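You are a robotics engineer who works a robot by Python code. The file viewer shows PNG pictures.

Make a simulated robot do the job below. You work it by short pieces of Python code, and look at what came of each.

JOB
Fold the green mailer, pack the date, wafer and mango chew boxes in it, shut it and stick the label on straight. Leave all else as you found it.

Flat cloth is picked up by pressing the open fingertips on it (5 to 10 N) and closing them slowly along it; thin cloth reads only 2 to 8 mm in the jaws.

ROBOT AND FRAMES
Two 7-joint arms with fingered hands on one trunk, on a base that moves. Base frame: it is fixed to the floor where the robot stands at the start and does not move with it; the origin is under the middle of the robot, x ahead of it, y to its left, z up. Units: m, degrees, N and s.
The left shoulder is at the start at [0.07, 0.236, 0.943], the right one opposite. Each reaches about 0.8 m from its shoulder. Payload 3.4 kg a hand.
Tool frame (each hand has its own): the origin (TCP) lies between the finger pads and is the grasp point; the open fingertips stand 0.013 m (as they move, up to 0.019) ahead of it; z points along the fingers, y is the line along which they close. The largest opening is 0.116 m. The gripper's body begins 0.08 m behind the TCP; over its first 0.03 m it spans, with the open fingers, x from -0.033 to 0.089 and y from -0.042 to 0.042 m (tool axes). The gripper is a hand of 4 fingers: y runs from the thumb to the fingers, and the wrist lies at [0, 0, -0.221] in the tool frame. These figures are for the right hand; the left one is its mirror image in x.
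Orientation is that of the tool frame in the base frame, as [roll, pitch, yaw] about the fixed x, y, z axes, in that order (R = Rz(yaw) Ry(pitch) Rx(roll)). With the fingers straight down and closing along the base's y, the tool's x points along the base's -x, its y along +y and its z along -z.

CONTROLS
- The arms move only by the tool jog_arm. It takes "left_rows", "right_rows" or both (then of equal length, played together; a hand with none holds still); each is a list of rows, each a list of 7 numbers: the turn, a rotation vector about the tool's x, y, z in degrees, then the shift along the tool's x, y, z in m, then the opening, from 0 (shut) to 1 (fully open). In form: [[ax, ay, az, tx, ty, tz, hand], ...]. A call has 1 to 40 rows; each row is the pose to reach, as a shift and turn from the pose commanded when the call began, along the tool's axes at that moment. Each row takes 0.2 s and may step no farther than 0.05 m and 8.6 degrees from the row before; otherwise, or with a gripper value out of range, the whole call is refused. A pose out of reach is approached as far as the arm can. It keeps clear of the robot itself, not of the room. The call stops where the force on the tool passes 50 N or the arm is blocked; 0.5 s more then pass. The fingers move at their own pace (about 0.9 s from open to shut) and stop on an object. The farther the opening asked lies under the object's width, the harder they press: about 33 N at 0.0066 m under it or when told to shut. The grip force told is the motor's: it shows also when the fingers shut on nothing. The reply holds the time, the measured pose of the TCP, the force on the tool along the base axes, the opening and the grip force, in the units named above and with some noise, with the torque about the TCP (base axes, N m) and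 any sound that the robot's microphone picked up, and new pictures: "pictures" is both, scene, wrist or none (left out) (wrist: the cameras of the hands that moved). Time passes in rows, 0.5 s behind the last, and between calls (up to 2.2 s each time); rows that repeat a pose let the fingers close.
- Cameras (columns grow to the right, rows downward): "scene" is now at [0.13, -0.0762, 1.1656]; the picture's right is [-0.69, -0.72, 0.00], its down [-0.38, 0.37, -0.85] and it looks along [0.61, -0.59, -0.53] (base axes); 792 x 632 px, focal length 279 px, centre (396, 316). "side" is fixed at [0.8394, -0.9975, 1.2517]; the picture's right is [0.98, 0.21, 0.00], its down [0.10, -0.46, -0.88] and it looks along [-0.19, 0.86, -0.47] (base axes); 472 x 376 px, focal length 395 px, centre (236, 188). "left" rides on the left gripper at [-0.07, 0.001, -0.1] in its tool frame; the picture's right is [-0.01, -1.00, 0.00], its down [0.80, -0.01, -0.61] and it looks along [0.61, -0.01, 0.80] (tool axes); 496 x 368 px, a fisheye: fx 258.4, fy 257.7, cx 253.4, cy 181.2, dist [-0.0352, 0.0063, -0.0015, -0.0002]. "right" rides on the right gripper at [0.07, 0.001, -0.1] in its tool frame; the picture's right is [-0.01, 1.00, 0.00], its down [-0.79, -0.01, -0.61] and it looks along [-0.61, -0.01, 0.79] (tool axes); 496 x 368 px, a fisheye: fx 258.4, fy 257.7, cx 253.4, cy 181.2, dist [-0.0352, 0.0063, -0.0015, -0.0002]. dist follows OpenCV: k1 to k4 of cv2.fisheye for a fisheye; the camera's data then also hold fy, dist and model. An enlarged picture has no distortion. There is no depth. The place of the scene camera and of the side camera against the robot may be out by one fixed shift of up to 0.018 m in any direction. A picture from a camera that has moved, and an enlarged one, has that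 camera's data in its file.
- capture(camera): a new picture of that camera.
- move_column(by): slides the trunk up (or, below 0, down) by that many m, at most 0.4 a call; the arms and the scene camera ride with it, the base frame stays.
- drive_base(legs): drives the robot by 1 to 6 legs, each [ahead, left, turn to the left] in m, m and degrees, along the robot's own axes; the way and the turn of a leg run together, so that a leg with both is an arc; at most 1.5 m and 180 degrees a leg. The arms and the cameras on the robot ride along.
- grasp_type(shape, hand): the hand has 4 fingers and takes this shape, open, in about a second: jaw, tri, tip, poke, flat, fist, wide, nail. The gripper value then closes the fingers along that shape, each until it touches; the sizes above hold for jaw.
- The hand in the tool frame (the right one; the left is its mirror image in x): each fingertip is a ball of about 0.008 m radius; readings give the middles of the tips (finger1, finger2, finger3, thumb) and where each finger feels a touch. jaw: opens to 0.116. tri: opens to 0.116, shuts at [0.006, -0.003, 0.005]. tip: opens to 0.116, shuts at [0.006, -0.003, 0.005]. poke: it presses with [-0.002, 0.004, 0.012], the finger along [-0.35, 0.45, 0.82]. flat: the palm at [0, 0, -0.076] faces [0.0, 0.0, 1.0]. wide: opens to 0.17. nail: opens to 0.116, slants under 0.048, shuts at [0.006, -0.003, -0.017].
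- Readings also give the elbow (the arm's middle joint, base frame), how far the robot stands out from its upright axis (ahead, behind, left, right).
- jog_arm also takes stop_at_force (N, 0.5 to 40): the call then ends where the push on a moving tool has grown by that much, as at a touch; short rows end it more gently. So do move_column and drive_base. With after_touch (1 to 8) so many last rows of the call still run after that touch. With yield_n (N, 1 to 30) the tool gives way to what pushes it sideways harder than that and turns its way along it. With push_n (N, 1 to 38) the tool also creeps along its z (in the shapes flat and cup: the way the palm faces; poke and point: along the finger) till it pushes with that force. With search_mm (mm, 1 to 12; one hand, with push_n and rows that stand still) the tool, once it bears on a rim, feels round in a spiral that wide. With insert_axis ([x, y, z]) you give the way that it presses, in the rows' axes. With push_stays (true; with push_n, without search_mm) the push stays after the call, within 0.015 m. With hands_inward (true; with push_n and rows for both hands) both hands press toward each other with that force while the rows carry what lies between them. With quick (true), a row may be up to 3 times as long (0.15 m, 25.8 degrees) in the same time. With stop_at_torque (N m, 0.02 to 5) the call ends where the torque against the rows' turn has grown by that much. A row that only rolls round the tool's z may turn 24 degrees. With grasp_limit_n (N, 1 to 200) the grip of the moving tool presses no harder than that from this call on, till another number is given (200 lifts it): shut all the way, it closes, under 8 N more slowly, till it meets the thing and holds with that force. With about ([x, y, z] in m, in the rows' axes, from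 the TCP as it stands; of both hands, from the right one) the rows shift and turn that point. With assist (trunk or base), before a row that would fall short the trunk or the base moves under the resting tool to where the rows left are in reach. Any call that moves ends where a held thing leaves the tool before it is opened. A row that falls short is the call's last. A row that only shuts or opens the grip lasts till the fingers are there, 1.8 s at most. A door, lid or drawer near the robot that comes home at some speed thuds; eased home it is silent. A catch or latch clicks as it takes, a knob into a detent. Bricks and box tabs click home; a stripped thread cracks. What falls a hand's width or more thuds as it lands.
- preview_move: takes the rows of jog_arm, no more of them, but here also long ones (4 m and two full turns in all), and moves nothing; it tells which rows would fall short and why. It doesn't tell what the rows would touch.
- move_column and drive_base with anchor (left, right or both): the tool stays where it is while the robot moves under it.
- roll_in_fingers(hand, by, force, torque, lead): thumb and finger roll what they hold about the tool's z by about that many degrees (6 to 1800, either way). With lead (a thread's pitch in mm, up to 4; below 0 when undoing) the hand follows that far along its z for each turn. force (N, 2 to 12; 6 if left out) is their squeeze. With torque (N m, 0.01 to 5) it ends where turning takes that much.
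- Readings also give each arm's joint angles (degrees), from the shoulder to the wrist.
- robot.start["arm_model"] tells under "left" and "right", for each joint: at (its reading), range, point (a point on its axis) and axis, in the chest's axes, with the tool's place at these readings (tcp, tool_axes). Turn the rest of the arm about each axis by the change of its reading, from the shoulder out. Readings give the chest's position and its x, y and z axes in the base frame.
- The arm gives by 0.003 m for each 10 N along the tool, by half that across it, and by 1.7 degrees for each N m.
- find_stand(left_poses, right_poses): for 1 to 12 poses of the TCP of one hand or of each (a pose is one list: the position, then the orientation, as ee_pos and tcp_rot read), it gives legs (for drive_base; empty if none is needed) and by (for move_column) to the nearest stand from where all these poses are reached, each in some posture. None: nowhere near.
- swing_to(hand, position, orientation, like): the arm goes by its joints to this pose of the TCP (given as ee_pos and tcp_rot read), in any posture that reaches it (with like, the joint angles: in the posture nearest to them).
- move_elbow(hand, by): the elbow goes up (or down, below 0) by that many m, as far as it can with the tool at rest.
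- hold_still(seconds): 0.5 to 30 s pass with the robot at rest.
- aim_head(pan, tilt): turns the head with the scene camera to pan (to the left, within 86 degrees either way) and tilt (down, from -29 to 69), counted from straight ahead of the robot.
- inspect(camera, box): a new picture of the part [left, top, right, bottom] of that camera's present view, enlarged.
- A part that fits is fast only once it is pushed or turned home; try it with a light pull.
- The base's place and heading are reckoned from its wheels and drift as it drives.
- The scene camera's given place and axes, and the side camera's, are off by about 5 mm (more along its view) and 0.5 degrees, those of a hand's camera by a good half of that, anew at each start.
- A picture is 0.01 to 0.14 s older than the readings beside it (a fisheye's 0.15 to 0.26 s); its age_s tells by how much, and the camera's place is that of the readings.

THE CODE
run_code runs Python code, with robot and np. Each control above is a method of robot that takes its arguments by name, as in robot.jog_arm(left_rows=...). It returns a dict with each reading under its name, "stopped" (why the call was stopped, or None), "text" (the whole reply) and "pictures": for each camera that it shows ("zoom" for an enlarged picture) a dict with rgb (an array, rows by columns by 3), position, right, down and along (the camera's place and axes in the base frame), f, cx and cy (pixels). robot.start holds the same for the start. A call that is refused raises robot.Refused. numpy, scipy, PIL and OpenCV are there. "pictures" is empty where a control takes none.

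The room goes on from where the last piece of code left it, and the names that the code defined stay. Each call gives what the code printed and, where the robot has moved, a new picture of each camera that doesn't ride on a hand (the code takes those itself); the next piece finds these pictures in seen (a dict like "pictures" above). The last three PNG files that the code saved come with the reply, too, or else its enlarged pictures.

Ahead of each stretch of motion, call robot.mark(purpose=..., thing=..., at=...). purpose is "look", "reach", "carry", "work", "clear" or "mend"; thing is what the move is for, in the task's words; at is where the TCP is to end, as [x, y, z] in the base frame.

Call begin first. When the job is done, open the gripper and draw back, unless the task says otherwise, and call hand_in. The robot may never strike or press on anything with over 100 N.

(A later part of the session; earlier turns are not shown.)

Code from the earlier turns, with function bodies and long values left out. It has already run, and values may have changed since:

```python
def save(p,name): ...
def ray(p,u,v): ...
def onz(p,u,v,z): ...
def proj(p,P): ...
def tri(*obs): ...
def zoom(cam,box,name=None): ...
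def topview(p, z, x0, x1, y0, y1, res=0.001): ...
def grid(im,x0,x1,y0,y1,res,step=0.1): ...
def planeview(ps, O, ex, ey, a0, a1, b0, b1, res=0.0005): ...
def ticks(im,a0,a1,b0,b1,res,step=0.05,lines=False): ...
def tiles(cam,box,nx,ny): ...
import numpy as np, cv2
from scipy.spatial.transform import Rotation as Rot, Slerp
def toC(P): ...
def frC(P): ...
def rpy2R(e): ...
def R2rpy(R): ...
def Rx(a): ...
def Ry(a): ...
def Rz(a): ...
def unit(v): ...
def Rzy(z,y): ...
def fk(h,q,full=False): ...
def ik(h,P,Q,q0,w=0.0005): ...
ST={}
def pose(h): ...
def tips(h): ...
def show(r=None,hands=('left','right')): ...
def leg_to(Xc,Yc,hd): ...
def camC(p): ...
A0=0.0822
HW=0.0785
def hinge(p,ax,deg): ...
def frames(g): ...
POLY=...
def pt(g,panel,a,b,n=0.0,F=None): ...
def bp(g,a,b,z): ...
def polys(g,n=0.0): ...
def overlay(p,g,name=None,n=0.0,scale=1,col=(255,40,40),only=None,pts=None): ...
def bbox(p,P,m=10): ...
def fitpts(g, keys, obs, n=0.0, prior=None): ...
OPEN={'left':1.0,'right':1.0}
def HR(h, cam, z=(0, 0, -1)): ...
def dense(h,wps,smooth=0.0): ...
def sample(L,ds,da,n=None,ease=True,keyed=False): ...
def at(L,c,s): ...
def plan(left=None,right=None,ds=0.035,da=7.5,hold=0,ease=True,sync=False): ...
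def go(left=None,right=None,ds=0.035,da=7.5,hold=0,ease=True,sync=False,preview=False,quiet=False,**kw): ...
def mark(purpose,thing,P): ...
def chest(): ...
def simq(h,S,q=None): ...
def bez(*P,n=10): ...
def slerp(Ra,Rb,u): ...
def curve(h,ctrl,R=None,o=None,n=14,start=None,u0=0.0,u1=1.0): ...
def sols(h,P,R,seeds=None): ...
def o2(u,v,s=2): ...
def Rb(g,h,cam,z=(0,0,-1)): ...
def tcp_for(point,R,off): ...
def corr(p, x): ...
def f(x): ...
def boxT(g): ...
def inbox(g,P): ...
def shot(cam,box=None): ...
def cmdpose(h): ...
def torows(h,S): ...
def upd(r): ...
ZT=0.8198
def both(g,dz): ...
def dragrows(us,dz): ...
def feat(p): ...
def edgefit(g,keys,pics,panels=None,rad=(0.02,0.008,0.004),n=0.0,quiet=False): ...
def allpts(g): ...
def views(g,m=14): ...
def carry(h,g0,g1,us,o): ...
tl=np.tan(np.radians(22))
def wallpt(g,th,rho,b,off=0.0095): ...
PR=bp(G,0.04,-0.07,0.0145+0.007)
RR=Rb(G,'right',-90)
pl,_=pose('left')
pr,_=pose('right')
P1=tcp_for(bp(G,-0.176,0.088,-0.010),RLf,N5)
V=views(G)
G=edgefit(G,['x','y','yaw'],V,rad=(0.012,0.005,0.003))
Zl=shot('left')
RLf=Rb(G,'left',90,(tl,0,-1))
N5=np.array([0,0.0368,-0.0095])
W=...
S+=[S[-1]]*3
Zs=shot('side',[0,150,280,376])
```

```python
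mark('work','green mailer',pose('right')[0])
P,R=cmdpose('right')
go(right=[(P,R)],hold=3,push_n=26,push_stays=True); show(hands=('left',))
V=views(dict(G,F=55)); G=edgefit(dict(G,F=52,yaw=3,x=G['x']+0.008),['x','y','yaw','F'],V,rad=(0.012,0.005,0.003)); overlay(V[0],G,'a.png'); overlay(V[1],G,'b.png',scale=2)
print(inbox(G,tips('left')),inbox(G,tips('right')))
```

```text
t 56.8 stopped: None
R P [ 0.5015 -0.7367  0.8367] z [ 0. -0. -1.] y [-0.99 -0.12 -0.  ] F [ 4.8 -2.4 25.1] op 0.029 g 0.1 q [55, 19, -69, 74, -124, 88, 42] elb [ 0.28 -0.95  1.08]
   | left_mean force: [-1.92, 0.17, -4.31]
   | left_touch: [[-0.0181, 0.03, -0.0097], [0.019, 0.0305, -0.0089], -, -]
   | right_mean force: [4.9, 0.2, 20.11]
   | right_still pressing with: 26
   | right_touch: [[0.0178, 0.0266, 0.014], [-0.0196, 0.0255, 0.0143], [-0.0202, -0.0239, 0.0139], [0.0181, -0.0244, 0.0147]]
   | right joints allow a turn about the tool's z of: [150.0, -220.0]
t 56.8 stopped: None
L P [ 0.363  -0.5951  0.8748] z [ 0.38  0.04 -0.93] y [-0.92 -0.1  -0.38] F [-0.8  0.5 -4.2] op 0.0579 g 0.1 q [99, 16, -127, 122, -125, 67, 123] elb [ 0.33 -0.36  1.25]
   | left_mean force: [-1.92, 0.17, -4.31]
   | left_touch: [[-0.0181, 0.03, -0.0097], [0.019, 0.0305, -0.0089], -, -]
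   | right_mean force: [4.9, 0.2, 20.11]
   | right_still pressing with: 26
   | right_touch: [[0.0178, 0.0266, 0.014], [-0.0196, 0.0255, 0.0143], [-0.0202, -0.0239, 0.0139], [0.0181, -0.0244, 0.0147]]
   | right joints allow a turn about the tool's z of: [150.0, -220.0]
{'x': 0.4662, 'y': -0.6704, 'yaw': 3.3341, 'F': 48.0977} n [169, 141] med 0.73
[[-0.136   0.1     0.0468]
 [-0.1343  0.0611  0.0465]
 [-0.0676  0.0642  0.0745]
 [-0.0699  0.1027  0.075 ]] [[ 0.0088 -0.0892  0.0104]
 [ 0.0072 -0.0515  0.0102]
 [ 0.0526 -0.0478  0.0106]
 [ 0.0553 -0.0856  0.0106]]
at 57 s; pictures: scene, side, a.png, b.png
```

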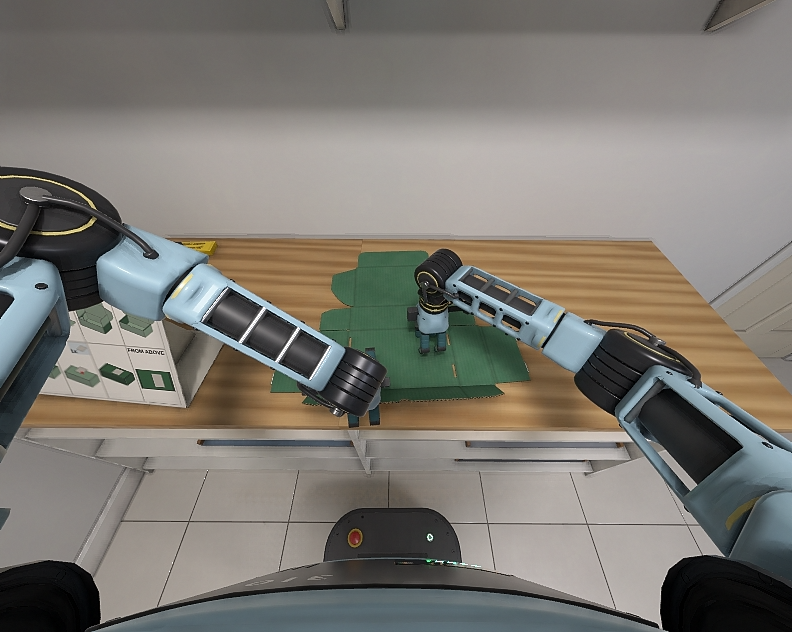

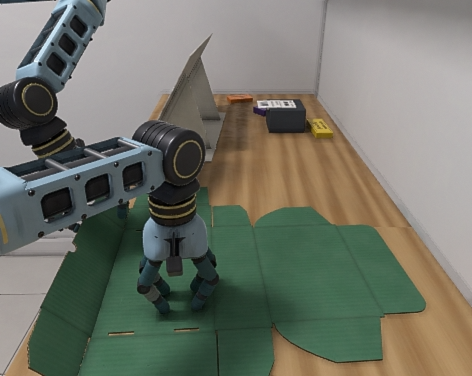

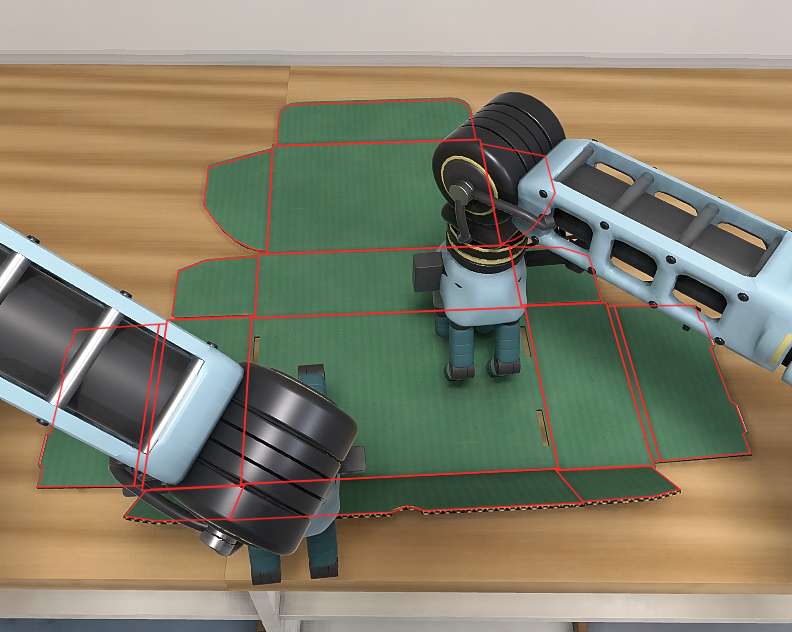

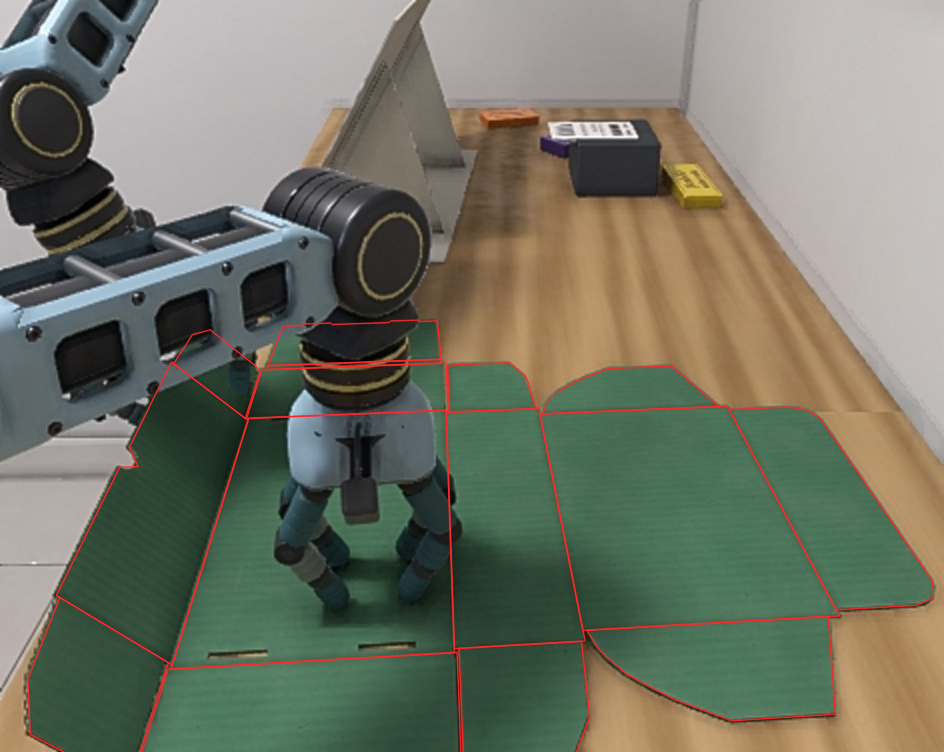

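```python
RLf=Rb(G,'left',90,(tl,0,-1))
S=[(tcp_for(wallpt(G,t,0.068,0.08),RLf,N5),RLf,0.5) for t in(54,64,76,88,100,110,117,121)]; S+=[S[-1]]*3
mark('work','green mailer front wall',S[-1][0])
upd(robot.jog_arm(left_rows=torows('left',S))); show()
V=views(dict(G,F=118)); G=edgefit(dict(G,F=118),['x','y','yaw'],V,panels=[k for k in POLY if 'F' not in k],rad=(0.012,0.005,0.003)); overlay(V[1],G,'a.png',scale=2)
print(inbox(G,tips('left')))
S=[(tcp_for(wallpt(G,t,0.066,0.08),RLf,N5),RLf,0.5) for t in(116,108,100,92,85)]; S+=[S[-1]]*3
upd(robot.jog_arm(left_rows=torows('left',S))); show()
print(inbox(G,tips('left')))
V=views(dict(G,F=90)); overlay(V[1],dict(G,F=90),'b.png',scale=2);overlay(V[0],dict(G,F=90),'c.png')
```

```text
t 59.4 stopped: None
L P [ 0.4445 -0.5924  0.8899] z [ 0.37  0.02 -0.93] y [-0.93 -0.05 -0.37] F [-2.2 -0.3 -0.7] op 0.0575 g 0.1 q [101, 18, -126, 109, -116, 58, 104] elb [ 0.32 -0.35  1.27]
R P [ 0.501  -0.7368  0.8368] z [-0. -0. -1.] y [-0.99 -0.12  0.  ] F [ 0.8 -1.  27. ] op 0.0292 g 0.1 q [55, 19, -69, 73, -123, 87, 42] elb [ 0.29 -0.95  1.09]
   | left_mean force: [-3.97, -0.9, -0.68]
   | left_touch: [[-0.0186, 0.0323, -0.0018], [0.019, 0.0315, -0.0024], -, -]
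   | right_mean force: [2.19, -1.14, 27.2]
   | right_still pressing with: 26
   | right_touch: [[0.0189, 0.0254, 0.0143], [-0.0187, 0.0251, 0.0133], [-0.0194, -0.0251, 0.0145], [0.016, -0.0251, 0.0138]]
   | left joints allow a turn about the tool's z of: [280.0, -110.0]
{'x': 0.4654, 'y': -0.6703, 'yaw': 3.2814} n [149, 156] med 0.95
[[-0.0531  0.0982  0.0628]
 [-0.0535  0.0601  0.0633]
 [ 0.0148  0.0606  0.0896]
 [ 0.0142  0.0992  0.0898]]
t 62.4 stopped: None
L P [ 0.4024 -0.5947  0.89  ] z [ 0.38  0.02 -0.93] y [-0.92 -0.06 -0.38] F [-2.3  0.5  0.3] op 0.058 g 0.0 q [102, 18, -127, 118, -120, 62, 113] elb [ 0.32 -0.35  1.27]
R P [ 0.5008 -0.7354  0.8372] z [-0.  0. -1.] y [-0.99 -0.13 -0.  ] F [ 1.2 -1.7 24.4] op 0.0296 g 0.1 q [55, 19, -69, 73, -123, 87, 42] elb [ 0.29 -0.95  1.09]
   | left_mean force: [-1.31, 0.06, 0.52]
   | left_touch: [[-0.0194, 0.0301, -0.0053], [0.0191, 0.0296, -0.0047], -, -]
   | right_mean force: [1.62, -1.57, 26.1]
   | right_still pressing with: 26
   | right_touch: [[0.0191, 0.0249, 0.0138], [-0.0184, 0.0253, 0.0141], [-0.0181, -0.025, 0.0138], [0.0178, -0.0235, 0.0148]]
   | left joints allow a turn about the tool's z of: [300.0, -100.0]
[[-0.0964  0.0986  0.0621]
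 [-0.0965  0.06    0.0619]
 [-0.0278  0.0609  0.09  ]
 [-0.0285  0.0995  0.0901]]
at 62 s; pictures: scene, side, a.png, b.png, c.png
```

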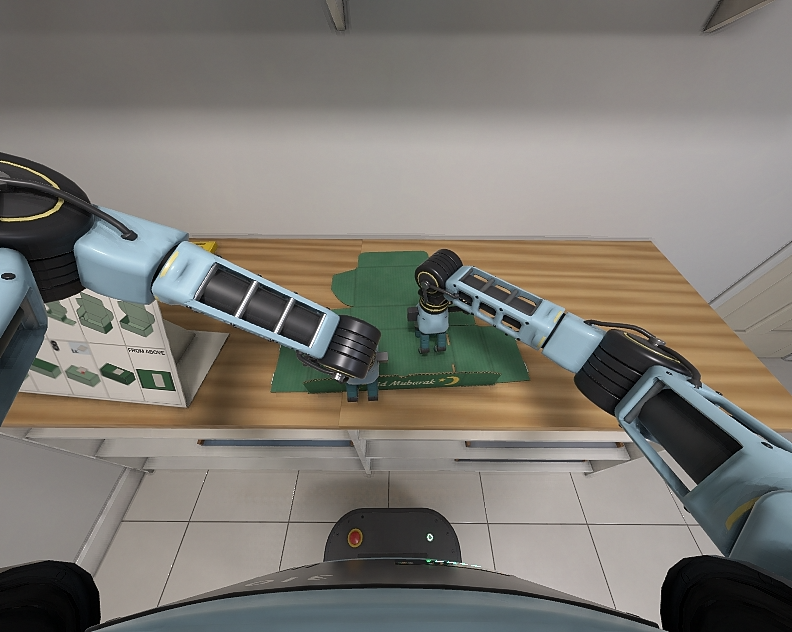

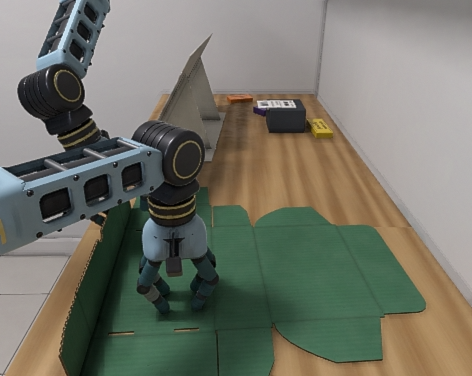

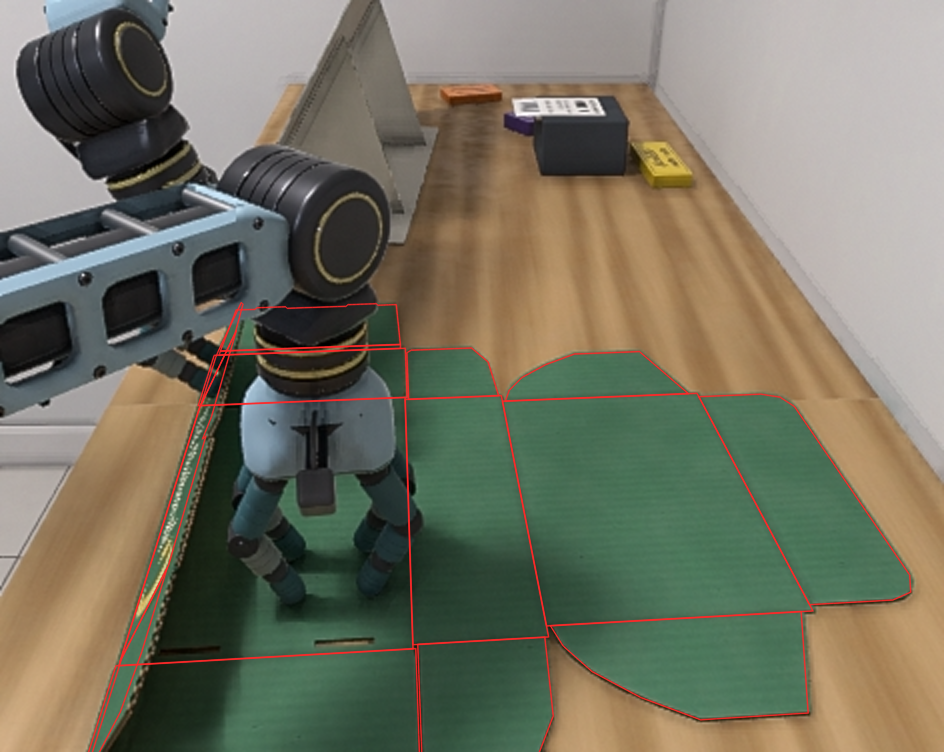

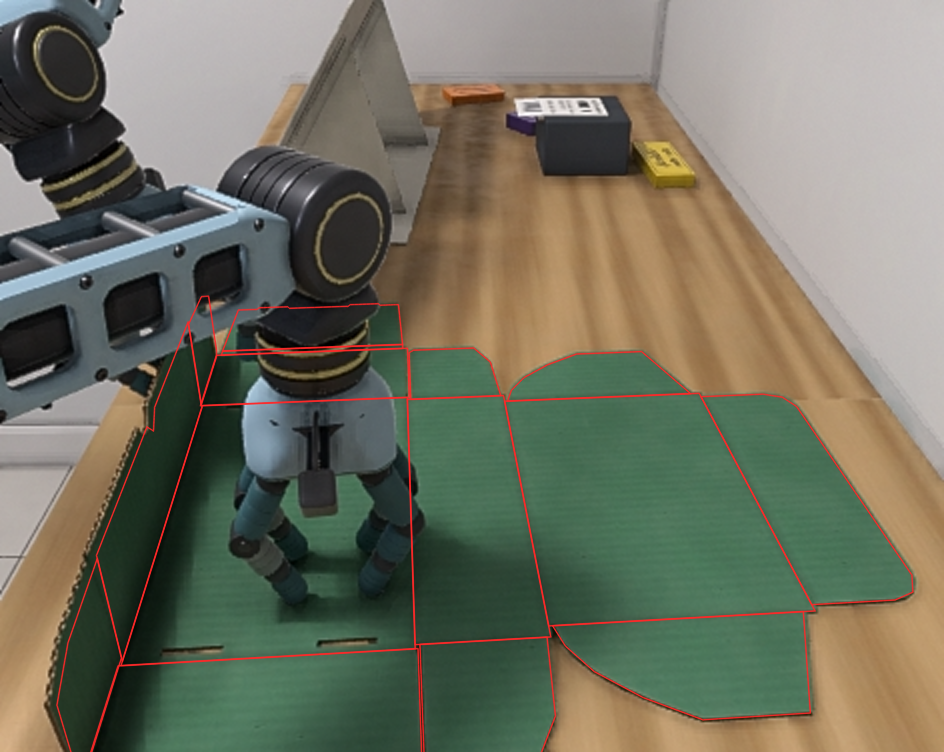

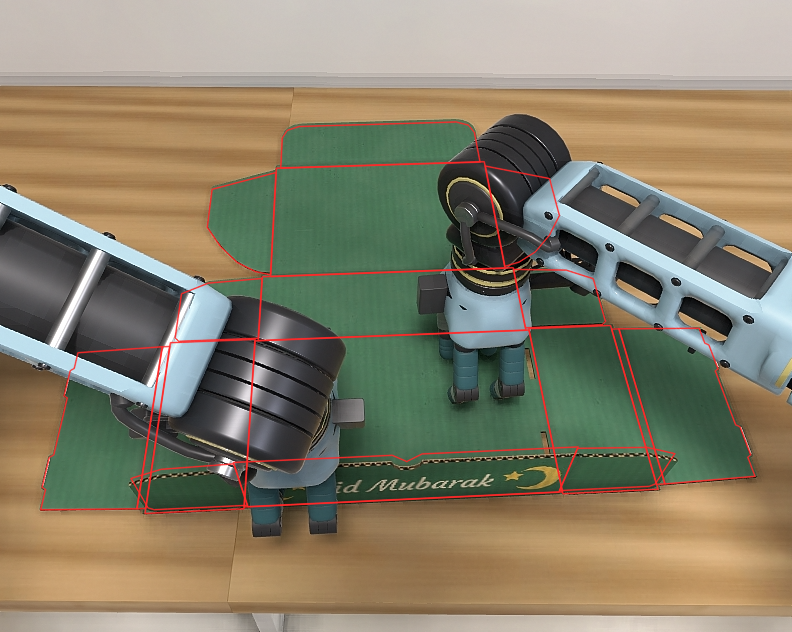

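```python
S=[(tcp_for(wallpt(G,t,0.066,0.08),RLf,N5),RLf,0.5) for t in(78,69,61,55)]; S+=[S[-1]]*2
mark('work','green mailer front wall',S[-1][0])
upd(robot.jog_arm(left_rows=torows('left',S))); show()
V=views(dict(G,F=65)); G=edgefit(dict(G,F=65),['x','y','yaw','F'],V,rad=(0.015,0.005,0.003)); overlay(V[1],G,'a.png',scale=2)
print(inbox(G,tips('left')))
```

```text
t 64.0 stopped: None
L P [ 0.3717 -0.596   0.8738] z [ 0.38  0.02 -0.93] y [-0.92 -0.05 -0.38] F [-0.5 -1.2  0.3] op 0.058 g 0.1 q [99, 17, -128, 121, -126, 64, 119] elb [ 0.32 -0.35  1.25]
R P [ 0.5008 -0.7354  0.8375] z [ 0. -0. -1.] y [-0.99 -0.12 -0.  ] F [ 1.  -1.9 25.9] op 0.0277 g 0.1 q [55, 19, -69, 73, -123, 88, 42] elb [ 0.29 -0.95  1.09]
   | left_mean force: [-0.12, -0.37, 0.13]
   | right_mean force: [0.6, -1.62, 26.39]
   | right_still pressing with: 26
   | right_touch: [[0.0175, 0.0245, 0.0142], [-0.0188, 0.0246, 0.014], [-0.0195, -0.0253, 0.0145], [0.0191, -0.0244, 0.0143]]
   | left joints allow a turn about the tool's z of: [310.0, -100.0]
{'x': 0.4663, 'y': -0.6702, 'yaw': 3.2832, 'F': 61.5778} n [164, 150] med 0.67
[[-0.1277  0.0999  0.045 ]
 [-0.1274  0.0611  0.0458]
 [-0.06    0.061   0.0738]
 [-0.0603  0.0996  0.0738]]
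at 64 s; pictures: scene, side, a.png
```

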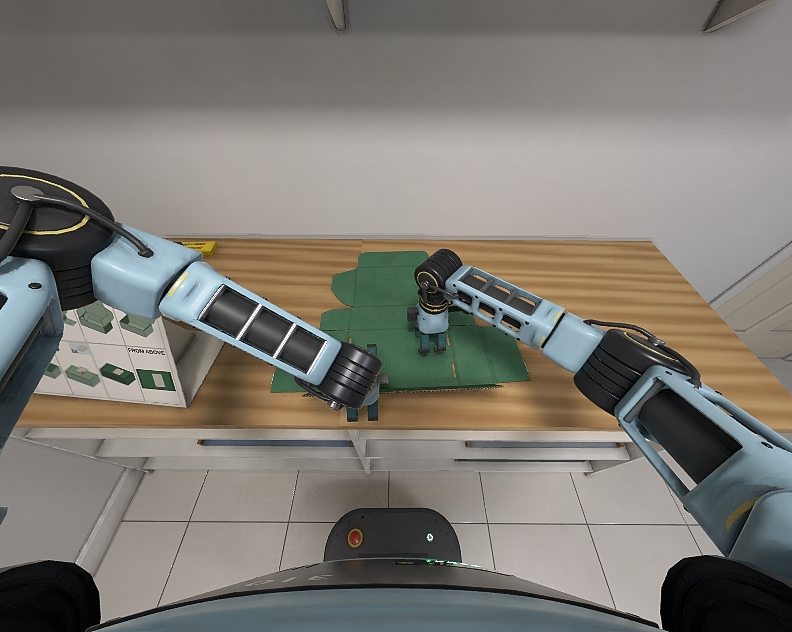

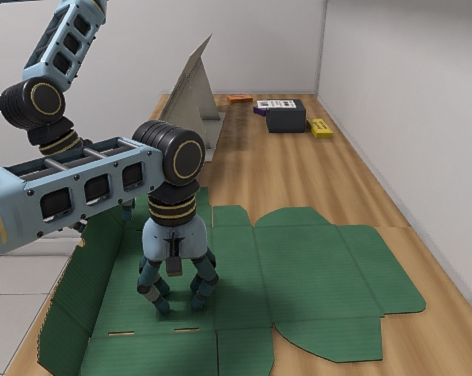

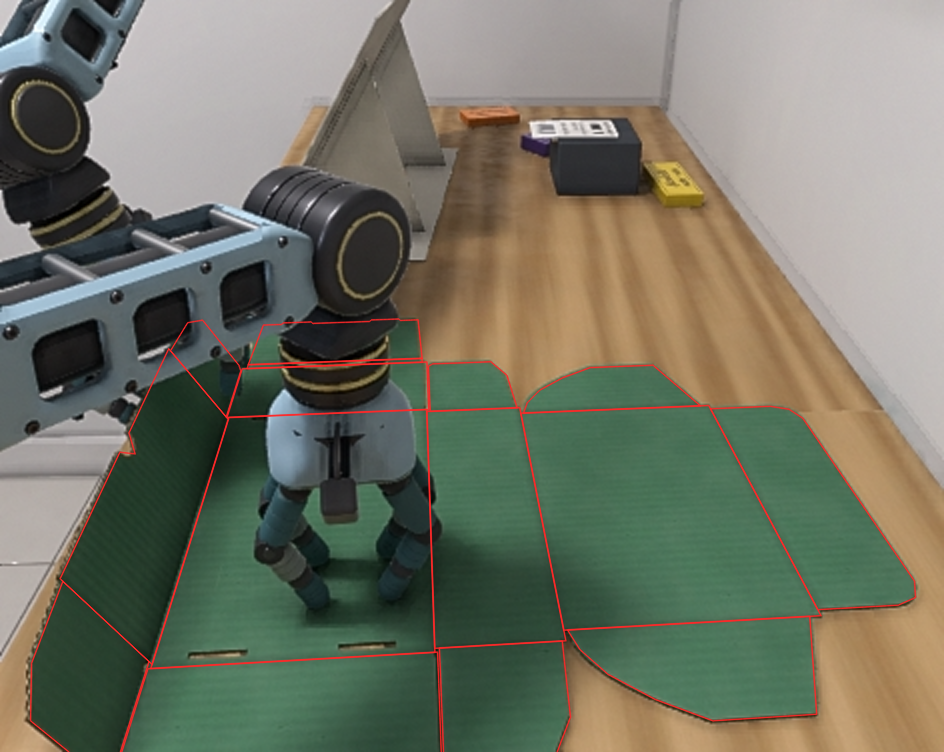

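```python
PR=bp(G,0.056,-0.055,0.0145+0.005); RR=Rb(G,'right',-90); pr,_=pose('right')
mark('work','green mailer',PR-[0,0,0.004])
go(right=curve('right',[pr+[0,0,0.012],PR+[0,0,0.008],PR],RR,0.25,n=6),ds=0.012,quiet=True)
go(right=[(PR,RR)],hold=3,push_n=22,push_stays=True)
S=[(tcp_for(wallpt(G,t,0.067,0.075,0.0105),RLf,N5),RLf,0.5) for t in(64,78,94,110,124,136,145,150)]; S+=[S[-1]]*3
mark('work','green mailer front wall',S[-1][0])
upd(robot.jog_arm(left_rows=torows('left',S))); show()
V=views(dict(G,F=150)); overlay(V[1],dict(G,F=150),'a.png',scale=2)
print(inbox(G,tips('left')))
S=[(tcp_for(wallpt(G,t,0.066,0.075),RLf,N5),RLf,0.5) for t in(143,130,116,103,92,83,77)]; S+=[S[-1]]*2
upd(robot.jog_arm(left_rows=torows('left',S))); show()
V=views(dict(G,F=85)); G=edgefit(dict(G,F=85),['x','y','yaw','F'],V,rad=(0.015,0.005,0.003)); overlay(V[1],G,'b.png',scale=2)
```

```text
t 66.5 stopped: None
R P [ 0.5256 -0.7219  0.8368] z [-0.  0. -1.] y [-1.   -0.05  0.  ] F [ 0.5 -4.  20.7] op 0.0301 g 5.3 q [58, 13, -69, 62, -123, 86, 42] elb [ 0.29 -0.92  1.09]
   | left_mean force: [0.06, 0.12, 0.24]
   | right_mean force: [0.79, -3.93, 14.99]
   | right_still pressing with: 22
   | right_touch: [-, [-0.0185, 0.0246, 0.0131], [-0.0184, -0.024, 0.0129], [0.0235, -0.0231, 0.0134]]
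   | right joints allow a turn about the tool's z of: [140.0, -220.0]
t 68.8 stopped: None
L P [ 0.463  -0.5963  0.8742] z [ 0.35  0.01 -0.94] y [-0.94 -0.04 -0.35] F [-16.7   2.7  15.8] op 0.0578 g 0.0 q [97, 17, -126, 101, -114, 56, 98] elb [ 0.32 -0.35  1.25]
R P [ 0.523  -0.7206  0.8362] z [ 0.01  0.   -1.  ] y [-1.   -0.05 -0.01] F [ 6.  -3.8 21.7] op 0.0306 g 5.0 q [58, 12, -69, 61, -124, 85, 42] elb [ 0.3  -0.92  1.1 ]
   | left_mean force: [-16.13, -1.22, 14.88]
   | left_touch: [[-0.0183, 0.0371, 0.0013], [0.0193, 0.0393, 0.0014], -, -]
   | right_mean force: [7.89, -2.24, 19.89]
   | right_still pressing with: 22
   | right_touch: [[0.0201, 0.0157, 0.0124], [-0.0178, 0.023, 0.0118], [-0.0206, -0.0251, 0.013], [0.0145, -0.0253, 0.0128]]
   | left joints allow a turn about the tool's z of: [280.0, -110.0]
[[-0.0367  0.0945  0.0482]
 [-0.0375  0.0563  0.0482]
 [ 0.0325  0.0553  0.0731]
 [ 0.0324  0.0939  0.0733]]
t 71.2 stopped: None
L P [ 0.3984 -0.5991  0.8873] z [ 0.37  0.03 -0.93] y [-0.93 -0.06 -0.37] F [-0.7  0.3  0.6] op 0.0574 g 0.0 q [101, 17, -127, 117, -120, 62, 114] elb [ 0.32 -0.36  1.27]
R P [ 0.525  -0.7203  0.8336] z [ 0.01  0.   -1.  ] y [-1.   -0.05 -0.01] F [ 3.8 -1.7 22.3] op 0.0278 g 0.6 q [58, 12, -69, 62, -124, 85, 43] elb [ 0.29 -0.92  1.09]
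   | left_mean force: [-0.38, -0.11, -0.05]
   | left_touch: [-, [0.0189, 0.0297, -0.0058], -, -]
   | right_mean force: [5.13, -0.17, 22.0]
   | right_still pressing with: 22
   | right_touch: [[0.0193, 0.0133, 0.0109], [-0.0176, 0.0135, 0.0113], [-0.0168, -0.0208, 0.0123], [0.0204, -0.0204, 0.012]]
   | left joints allow a turn about the tool's z of: [300.0, -100.0]
{'x': 0.4643, 'y': -0.6684, 'yaw': 2.2919, 'F': 83.0274} n [186, 156] med 0.9
at 71 s; pictures: scene, side, a.png, b.png
```

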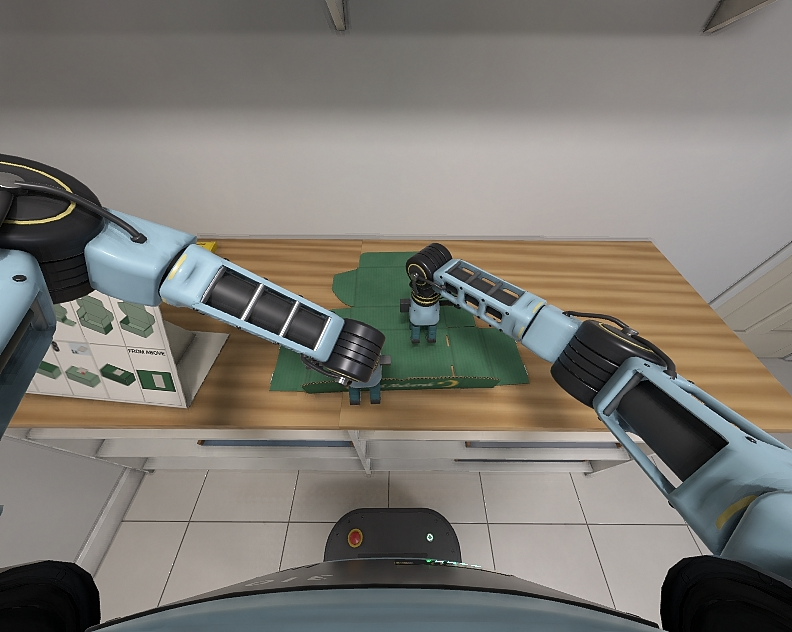

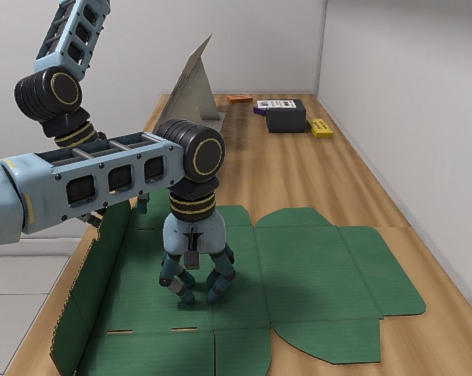

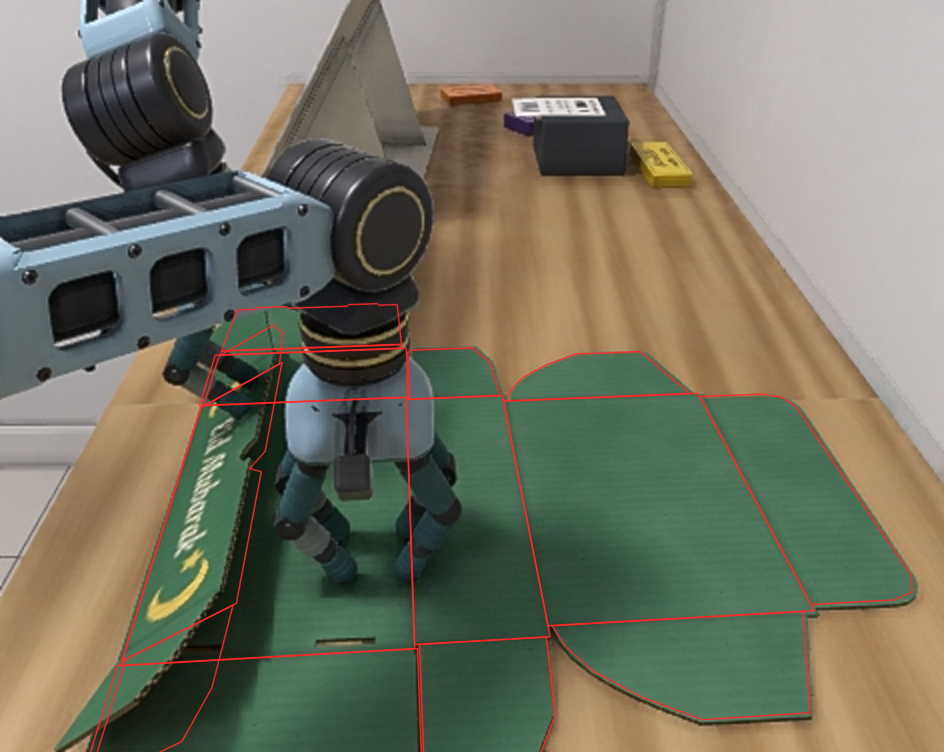

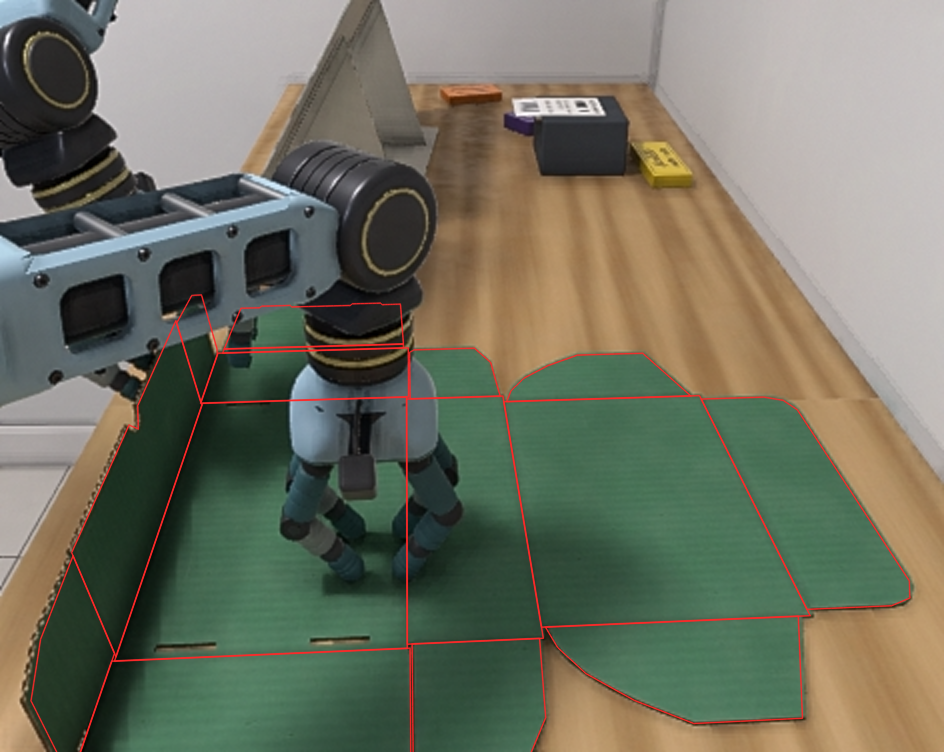

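```python
def tipy(o): return 0.008+0.058*o
def lidpose(g,thb,dl,o,tilt=0.0,s=0.040,b=-0.118,roll=None):
    # right hand from the side, outer fingers on the lid's outer face, s beyond the lid crease
    h=dict(g,B=thb,lid=dl); c=pt(h,'lid',A0+HW+s,b,-0.0095); t=np.radians(thb+dl if roll is None else roll)
    x=Rz(g['yaw'])@[np.cos(t),0,np.sin(t)]; z=Rz(g['yaw'])@[0,1,0]; R=np.stack([x,np.cross(z,x),z],1)
    R=Rot.from_rotvec(Rz(g['yaw'])@[-1,0,0]*np.radians(tilt)).as_matrix()@R
    return tcp_for(c,R,[0,tipy(o),0.005]),R,o
for G3 in (dict(x=0.42,y=-0.66,z=0.8213,yaw=-20.0),dict(x=0.42,y=-0.64,z=0.8213,yaw=-25.0)):
    SW=[lidpose(G3,*a) for a in [(12,0,1,12),(25,8,0.7,10),(40,12,0.2,6),(60,12,0.1,4),(80,10,0.1,4),(100,10,0.1,4),(120,10,0.1,4),(137,12,0.1,4)]]
    for seed in ([20,30,-30,70,-60,60,60],[20,40,20,70,60,-60,0],[20,40,-30,70,0,60,0],[20,40,-30,70,-120,60,120]):
        out=simq('right',SW,seed)
        print(seed)
        for i in (0,3,7): q,e,a,el=out[i]; print('  ',q.round(0),round(e,4),round(a,1),el.round(2),SW[i][0].round(3))
```

```text
[20, 30, -30, 70, -60, 60, 60]
   [  24.   27.  -14.   60.  -69.   71. -107.] 0.0 0.0 [ 0.19 -1.    1.02] [ 0.556 -0.825  0.901]
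   [   8.   24.   -2.   78.  -68.   72. -165.] 0.0 0.0 [ 0.12 -1.    0.99] [ 0.499 -0.818  0.928]
   [  30.   67.  -84.  101. -162.  -41. -125.] 0.0 0.0 [ 0.13 -1.13  1.12] [ 0.367 -0.771  0.891]
[20, 40, 20, 70, 60, -60, 0]
   [ 24.   9.  15.  60.  81. -86.  74.] 0.0 0.0 [ 0.2  -0.94  1.  ] [ 0.556 -0.825  0.901]
   [ 11.   6.  19.  78.  88. -89.  18.] 0.0 0.0 [ 0.14 -0.93  0.97] [ 0.499 -0.818  0.928]
   [-17.  -3.  18. 101.  89. -88. -64.] 0.0 0.0 [ 0.01 -0.88  0.96] [ 0.367 -0.771  0.891]
[20, 40, -30, 70, 0, 60, 0]
   [  30.   37.  -36.   60.  -47.   62. -113.] 0.0 0.0 [ 0.19 -1.04  1.05] [ 0.556 -0.825  0.901]
   [  10.   35.  -16.   78.  -53.   64. -170.] 0.0 0.0 [ 0.13 -1.04  1.01] [ 0.499 -0.818  0.928]
   [  30.   67.  -84.  101. -162.  -41. -125.] 0.0 0.0 [ 0.13 -1.13  1.12] [ 0.367 -0.771  0.891]
[20, 40, -30, 70, -120, 60, 120]
   [  86.   45. -145.   83.   72.   48.  170.] 0.0235 16.5 [ 0.27 -1.07  1.2 ] [ 0.556 -0.825  0.901]
   [  83.   49. -140.   78.   49.   62.  135.] 0.0 0.0 [ 0.25 -1.08  1.19] [ 0.499 -0.818  0.928]
   [  66.   62. -128.  102.   43.   49.   38.] 0.0 0.0 [ 0.19 -1.12  1.16] [ 0.367 -0.771  0.891]
[20, 30, -30, 70, -60, 60, 60]
   [  15.   27.  -10.   72.  -72.   63. -102.] 0.0 0.0 [ 0.15 -1.01  1.  ] [ 0.541 -0.816  0.901]
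   [   0.   22.    0.   88.  -72.   66. -162.] 0.0 0.0 [ 0.09 -0.99  0.98] [ 0.485 -0.805  0.928]
   [  13.   64.  -68.  107. -162.  -33. -130.] 0.0 0.0 [ 0.1  -1.12  1.1 ] [ 0.358 -0.746  0.891]
[20, 40, 20, 70, 60, -60, 0]
   [ 15.   8.  13.  72.  82. -80.  79.] 0.0 0.0 [ 0.16 -0.93  0.98] [ 0.541 -0.816  0.901]
   [  3.   4.  17.  88.  89. -81.  21.] 0.0 0.0 [ 0.1  -0.92  0.96] [ 0.485 -0.805  0.928]
   [-24.  -5.  14. 107.  89. -79. -65.] 0.0 0.0 [-0.02 -0.87  0.97] [ 0.358 -0.746  0.891]
[20, 40, -30, 70, 0, 60, 0]
   [  21.   40.  -31.   72.  -50.   52. -109.] 0.0 0.0 [ 0.16 -1.05  1.04] [ 0.541 -0.816  0.901]
   [   2.   36.  -14.   88.  -53.   54. -169.] 0.0 0.0 [ 0.1  -1.04  1.01] [ 0.485 -0.805  0.928]
   [  13.   64.  -68.  107. -162.  -33. -130.] 0.0 0.0 [ 0.1  -1.12  1.1 ] [ 0.358 -0.746  0.891]
[20, 40, -30, 70, -120, 60, 120]
   [  87.   46. -145.   87.   74.   47.  170.] 0.0163 11.5 [ 0.26 -1.07  1.2 ] [ 0.541 -0.816  0.901]
   [  83.   53. -138.   88.   53.   54.  127.] 0.0 0.0 [ 0.24 -1.09  1.19] [ 0.485 -0.805  0.928]
   [  61.   62. -124.  107.   54.   44.   25.] 0.0 0.0 [ 0.18 -1.12  1.15] [ 0.358 -0.746  0.891]
at 71 s; pictures: none, as the robot has not moved
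```

```python
def lidpose(g,thb,dl,o,tilt=0.0,s=0.045,b=-0.130,roll=None):
    h=dict(g,B=thb,lid=dl); c=pt(h,'lid',A0+HW+s,b,-0.0095); t=np.radians(thb+dl if roll is None else roll)
    x=-(Rz(g['yaw'])@[np.cos(t),0,np.sin(t)]); z=Rz(g['yaw'])@[0,1,0]; R=np.stack([x,np.cross(z,x),z],1)
    R=Rot.from_rotvec(Rz(g['yaw'])@[-1,0,0]*np.radians(tilt)).as_matrix()@R
    return tcp_for(c,R,[0,-tipy(o),0.005]),R,o
G3=dict(x=0.42,y=-0.655,z=0.8213,yaw=-20.0)
E0=lidpose(G3,12,0,1,12,b=-0.25,roll=0); WAIT=(E0[0]+[0,-0.02,0.10],E0[1],1.0); print(WAIT)
out=simq('right',sample(dense('right',[WAIT]),0.03,7)+[E0]+[lidpose(G3,*a) for a in [(12,0,1,12),(25,8,0.7,10),(40,12,0.2,6),(60,12,0.1,6),(80,10,0.1,6),(100,10,0.1,6),(120,10,0.1,6),(137,12,0.1,6)]])
for q,e,a,el in out[-10::3]: print(q.round(0),round(e,4),el.round(2))
PL=pt(dict(G,F=82),'F',-A0-0.056,0.025); RL=Rb(G,'left',90,(np.tan(np.radians(8)),0,-1))
mark('reach','green mailer front wall',PL)
upd(robot.grasp_type(shape='jaw',hand='left')); OPEN['left']=1.0
pr,_=pose('right')
go(left=[(PL,RL,0.3)],right=curve('right',[pr+[0,0,0.10],WAIT[0]+[0,0.06,0.02],WAIT[0]],WAIT[1],1.0,u0=0.12))
go(left=[(PL,RL,0.0)],hold=1,grasp_limit_n=25)
print(inbox(G,tips('left')))
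V=views(G); G=edgefit(G,['x','y','yaw','F'],V,rad=(0.008,0.004,0.003)); overlay(V[1],G,'a.png',scale=2)
```

```text
(array([ 0.5292, -0.969 ,  1.0031]), array([[-0.9397,  0.0711,  0.3345],
       [ 0.342 ,  0.1954,  0.9192],
       [-0.    ,  0.9781, -0.2079]]), 1.0)
[ 24.  48. -10.  64. -54.  82.  91.] 0.0 [ 0.16 -1.09  1.07]
[ 18.  31. -14.  67. -64.  69.  53.] 0.0 [ 0.16 -1.02  1.01]
[ -2.  29.  -1.  93. -68.  67.   3.] 0.0 [ 0.08 -1.02  0.99]
[-23.  19.   5. 105. -74.  69. -65.] 0.0 [-0.01 -0.98  0.98]
t 77.4 stopped: None
L P [ 0.3737 -0.6466  0.8778] z [ 0.14  0.   -0.99] y [-0.99 -0.04 -0.14] F [ 1.  -0.2  0.4] op 0.0333 g 0.0 q [96, 12, -120, 107, -102, 62, 100] elb [ 0.33 -0.38  1.25]
R P [ 0.5302 -0.9692  1.0011] z [ 0.33  0.92 -0.21] y [0.07 0.2  0.98] F [ 0.2 -0.5 -0.6] op 0.116 g 0.1 q [23, 48, -9, 65, -55, 82, 91] elb [ 0.16 -1.09  1.07]
   | left joints allow a turn about the tool's z of: [270.0, -110.0]
   | right joints allow a turn about the tool's z of: [90.0, -260.0]
t 78.5 stopped: None
L P [ 0.3734 -0.6479  0.8766] z [ 0.14  0.   -0.99] y [-0.99 -0.04 -0.14] F [-0.2  0.8  0.6] op 0.002 g 0.0 q [96, 12, -120, 106, -102, 62, 100] elb [ 0.33 -0.38  1.24]
   | left_touch: [[-0.0197, 0.0028, 0.0042], -, -, -]
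   | left joints allow a turn about the tool's z of: [270.0, -110.0]
[[-0.1013  0.0433  0.0483]
 [-0.1029  0.0055  0.0492]
 [-0.0782  0.0054  0.0525]
 [-0.0821  0.0431  0.0517]]
{'x': 0.4717, 'y': -0.6703, 'yaw': 2.5009, 'F': 72.2037} n [205, 197] med 0.98
at 78 s; pictures: scene, side, a.png
```

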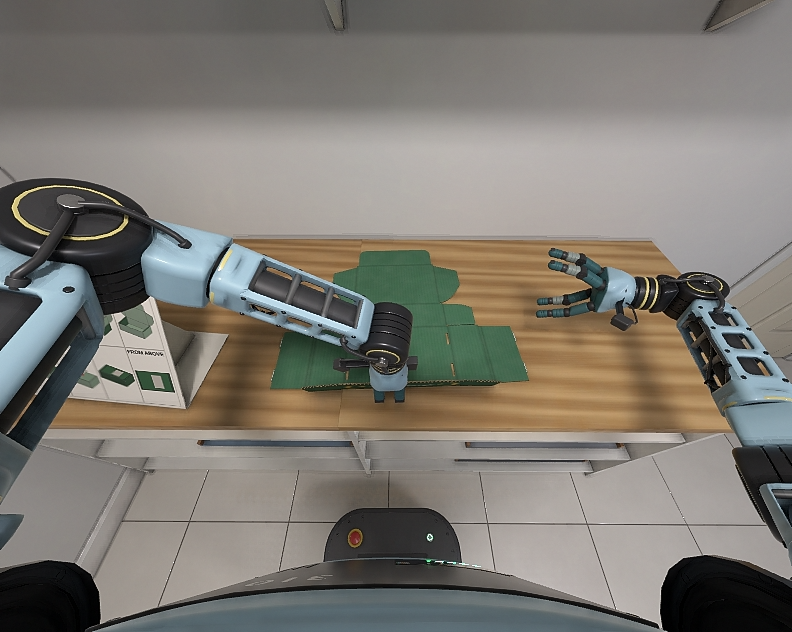

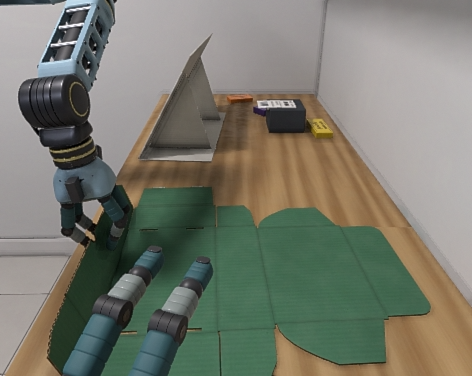

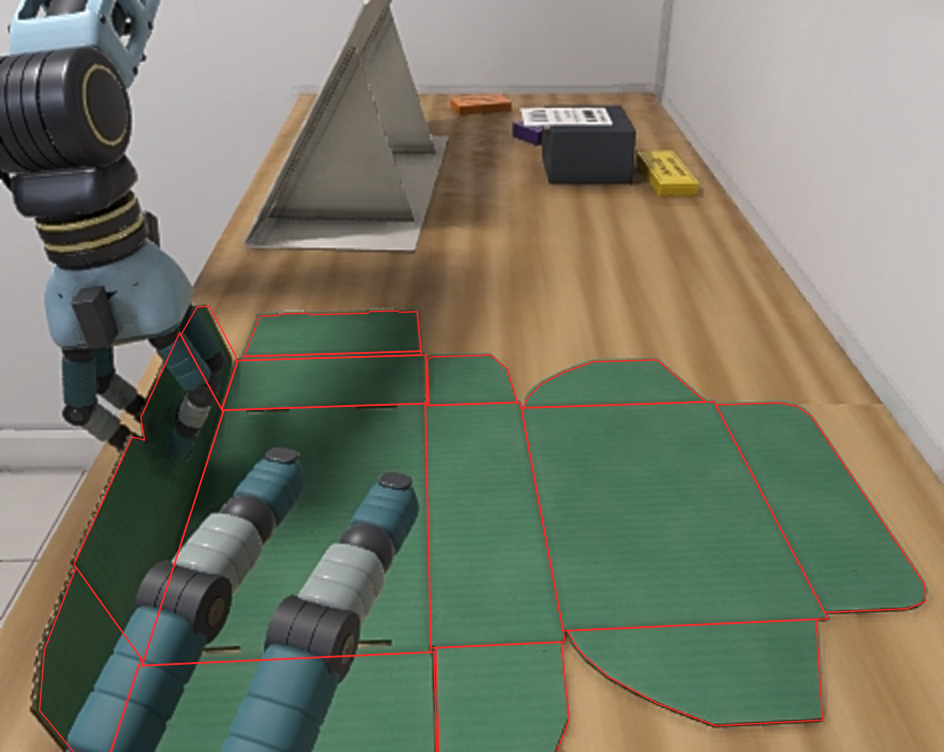

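```python
r=robot.capture(camera='left'); print([k for k in r if k!='pictures'], r['text'])
upd(robot.hold_still(seconds=0.5)); show(); print(ST['left_fingertips'])
overlay(shot('left'),G,'a.png',scale=2)
```

```text
['stopped', 'text', 'taken'] taken
t 79.0 stopped: None
L P [ 0.3737 -0.6479  0.8766] z [ 0.14  0.01 -0.99] y [-0.99 -0.04 -0.14] F [ 0.8 -0.3  1. ] op 0.0001 g 25.0 q [96, 12, -120, 106, -102, 62, 100] elb [ 0.33 -0.38  1.24]
R P [ 0.5303 -0.9692  1.001 ] z [ 0.33  0.92 -0.21] y [0.07 0.2  0.98] F [ 0.5 -0.   0.3] op 0.116 g 0.0 q [23, 48, -9, 65, -55, 82, 91] elb [ 0.16 -1.09  1.07]
   | left_mean force: [0.15, 0.12, 0.13]
   | left_touch: [[-0.0185, 0.0035, 0.0026], [0.0198, 0.0042, 0.0045], [0.0196, 0.0013, 0.0054], [-0.0187, 0.0011, 0.0065]]
   | right_mean force: [0.01, -0.29, -0.45]
[[-0.0195, 0.0113, 0.004], [0.019, 0.0092, 0.0044], [0.0191, -0.005, 0.0035], [-0.0187, -0.0051, 0.0051]]
at 79 s; pictures: scene, side, a.png
```

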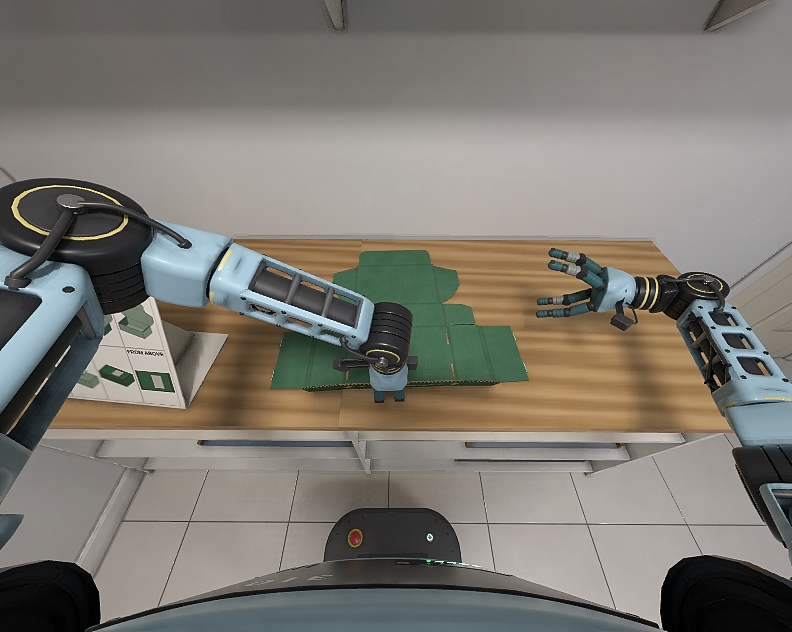

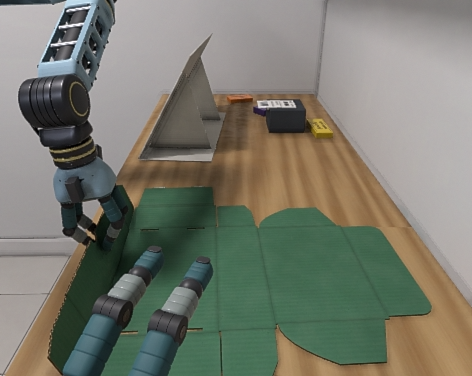

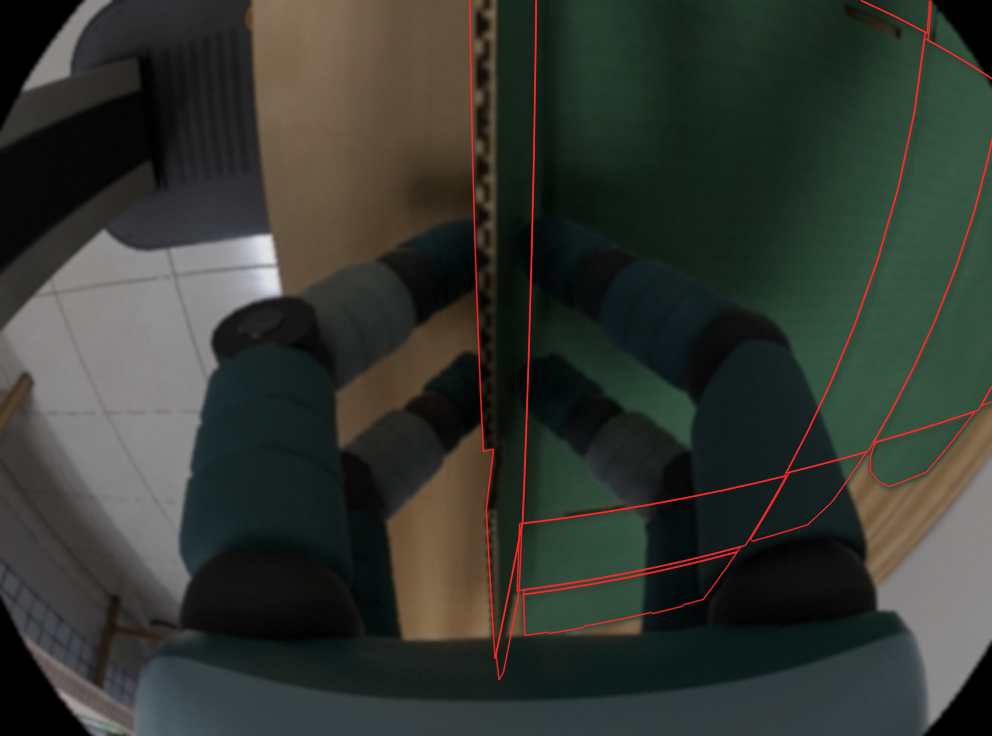

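```python
us=np.array(0.5-0.5*np.cos(np.pi*np.arange(1,11)/10)); S0_=carry('left',G,G3,us,0.0); S=[]
for u,(P,R,o) in zip(us,S0_):
    yaw=G['yaw']+u*(G3['yaw']-G['yaw']); D=Rot.from_rotvec(Rz(yaw)@[1,0,0]*np.radians(-11*u)).as_matrix()
    S.append((P+[0,0,0.06*min(1,u*1.3)],D@R,o))
DOWN_L=S0_[-1]
mark('carry','green mailer',S[-1][0])
upd(robot.jog_arm(left_rows=torows('left',S))); show()
Gl=dict(G3,F=72,roll=-11,pitch=8,z=0.8213+0.052)
V=views(Gl,25); Gl=edgefit(Gl,['x','y','z','yaw','roll','pitch','B','lid'],V,rad=(0.025,0.012,0.005,0.003)); overlay(V[0],Gl,'a.png'); overlay(V[1],Gl,'b.png',scale=2)
for a,b in((0.187,-0.158),(0.225,-0.185),(0.29,-0.188),(0.187,-0.118),(0.225,-0.118)): print(inbox(G3,pt(Gl,'lid',a,b)))
```

```text
t 81.5 stopped: None
L P [ 0.3389 -0.5959  0.9367] z [ 0.06 -0.22 -0.97] y [-0.94  0.32 -0.13] F [-0.4 -0.  -0.4] op 0.0001 g 25.2 q [105, 36, -121, 128, -98, 53, 71] elb [ 0.29 -0.27  1.28]
R P [ 0.5303 -0.969   1.0011] z [ 0.33  0.92 -0.21] y [0.07 0.2  0.98] F [-0.6 -0.3  0.1] op 0.116 g 0.1 q [23, 48, -9, 64, -55, 82, 91] elb [ 0.16 -1.09  1.07]
   | left_touch: [[-0.0196, 0.0046, 0.0028], [0.0167, 0.0047, 0.0031], [0.0199, 0.0006, 0.004], [-0.0188, 0.001, 0.0042]]
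   | left joints allow a turn about the tool's z of: [240.0, -100.0]
{'x': 0.4163, 'y': -0.6614, 'z': 0.876, 'yaw': -18.6338, 'roll': -9.3551, 'pitch': 5.2106, 'B': -0.2342, 'lid': 1.5946} n [216, 126] med 0.62
[[ 0.1909 -0.1587  0.0641]]
[[ 0.2298 -0.1842  0.0659]]
[[ 0.2948 -0.1854  0.062 ]]
[[ 0.1894 -0.1192  0.0576]]
[[ 0.2273 -0.1182  0.055 ]]
at 82 s; pictures: scene, side, a.png, b.png
```

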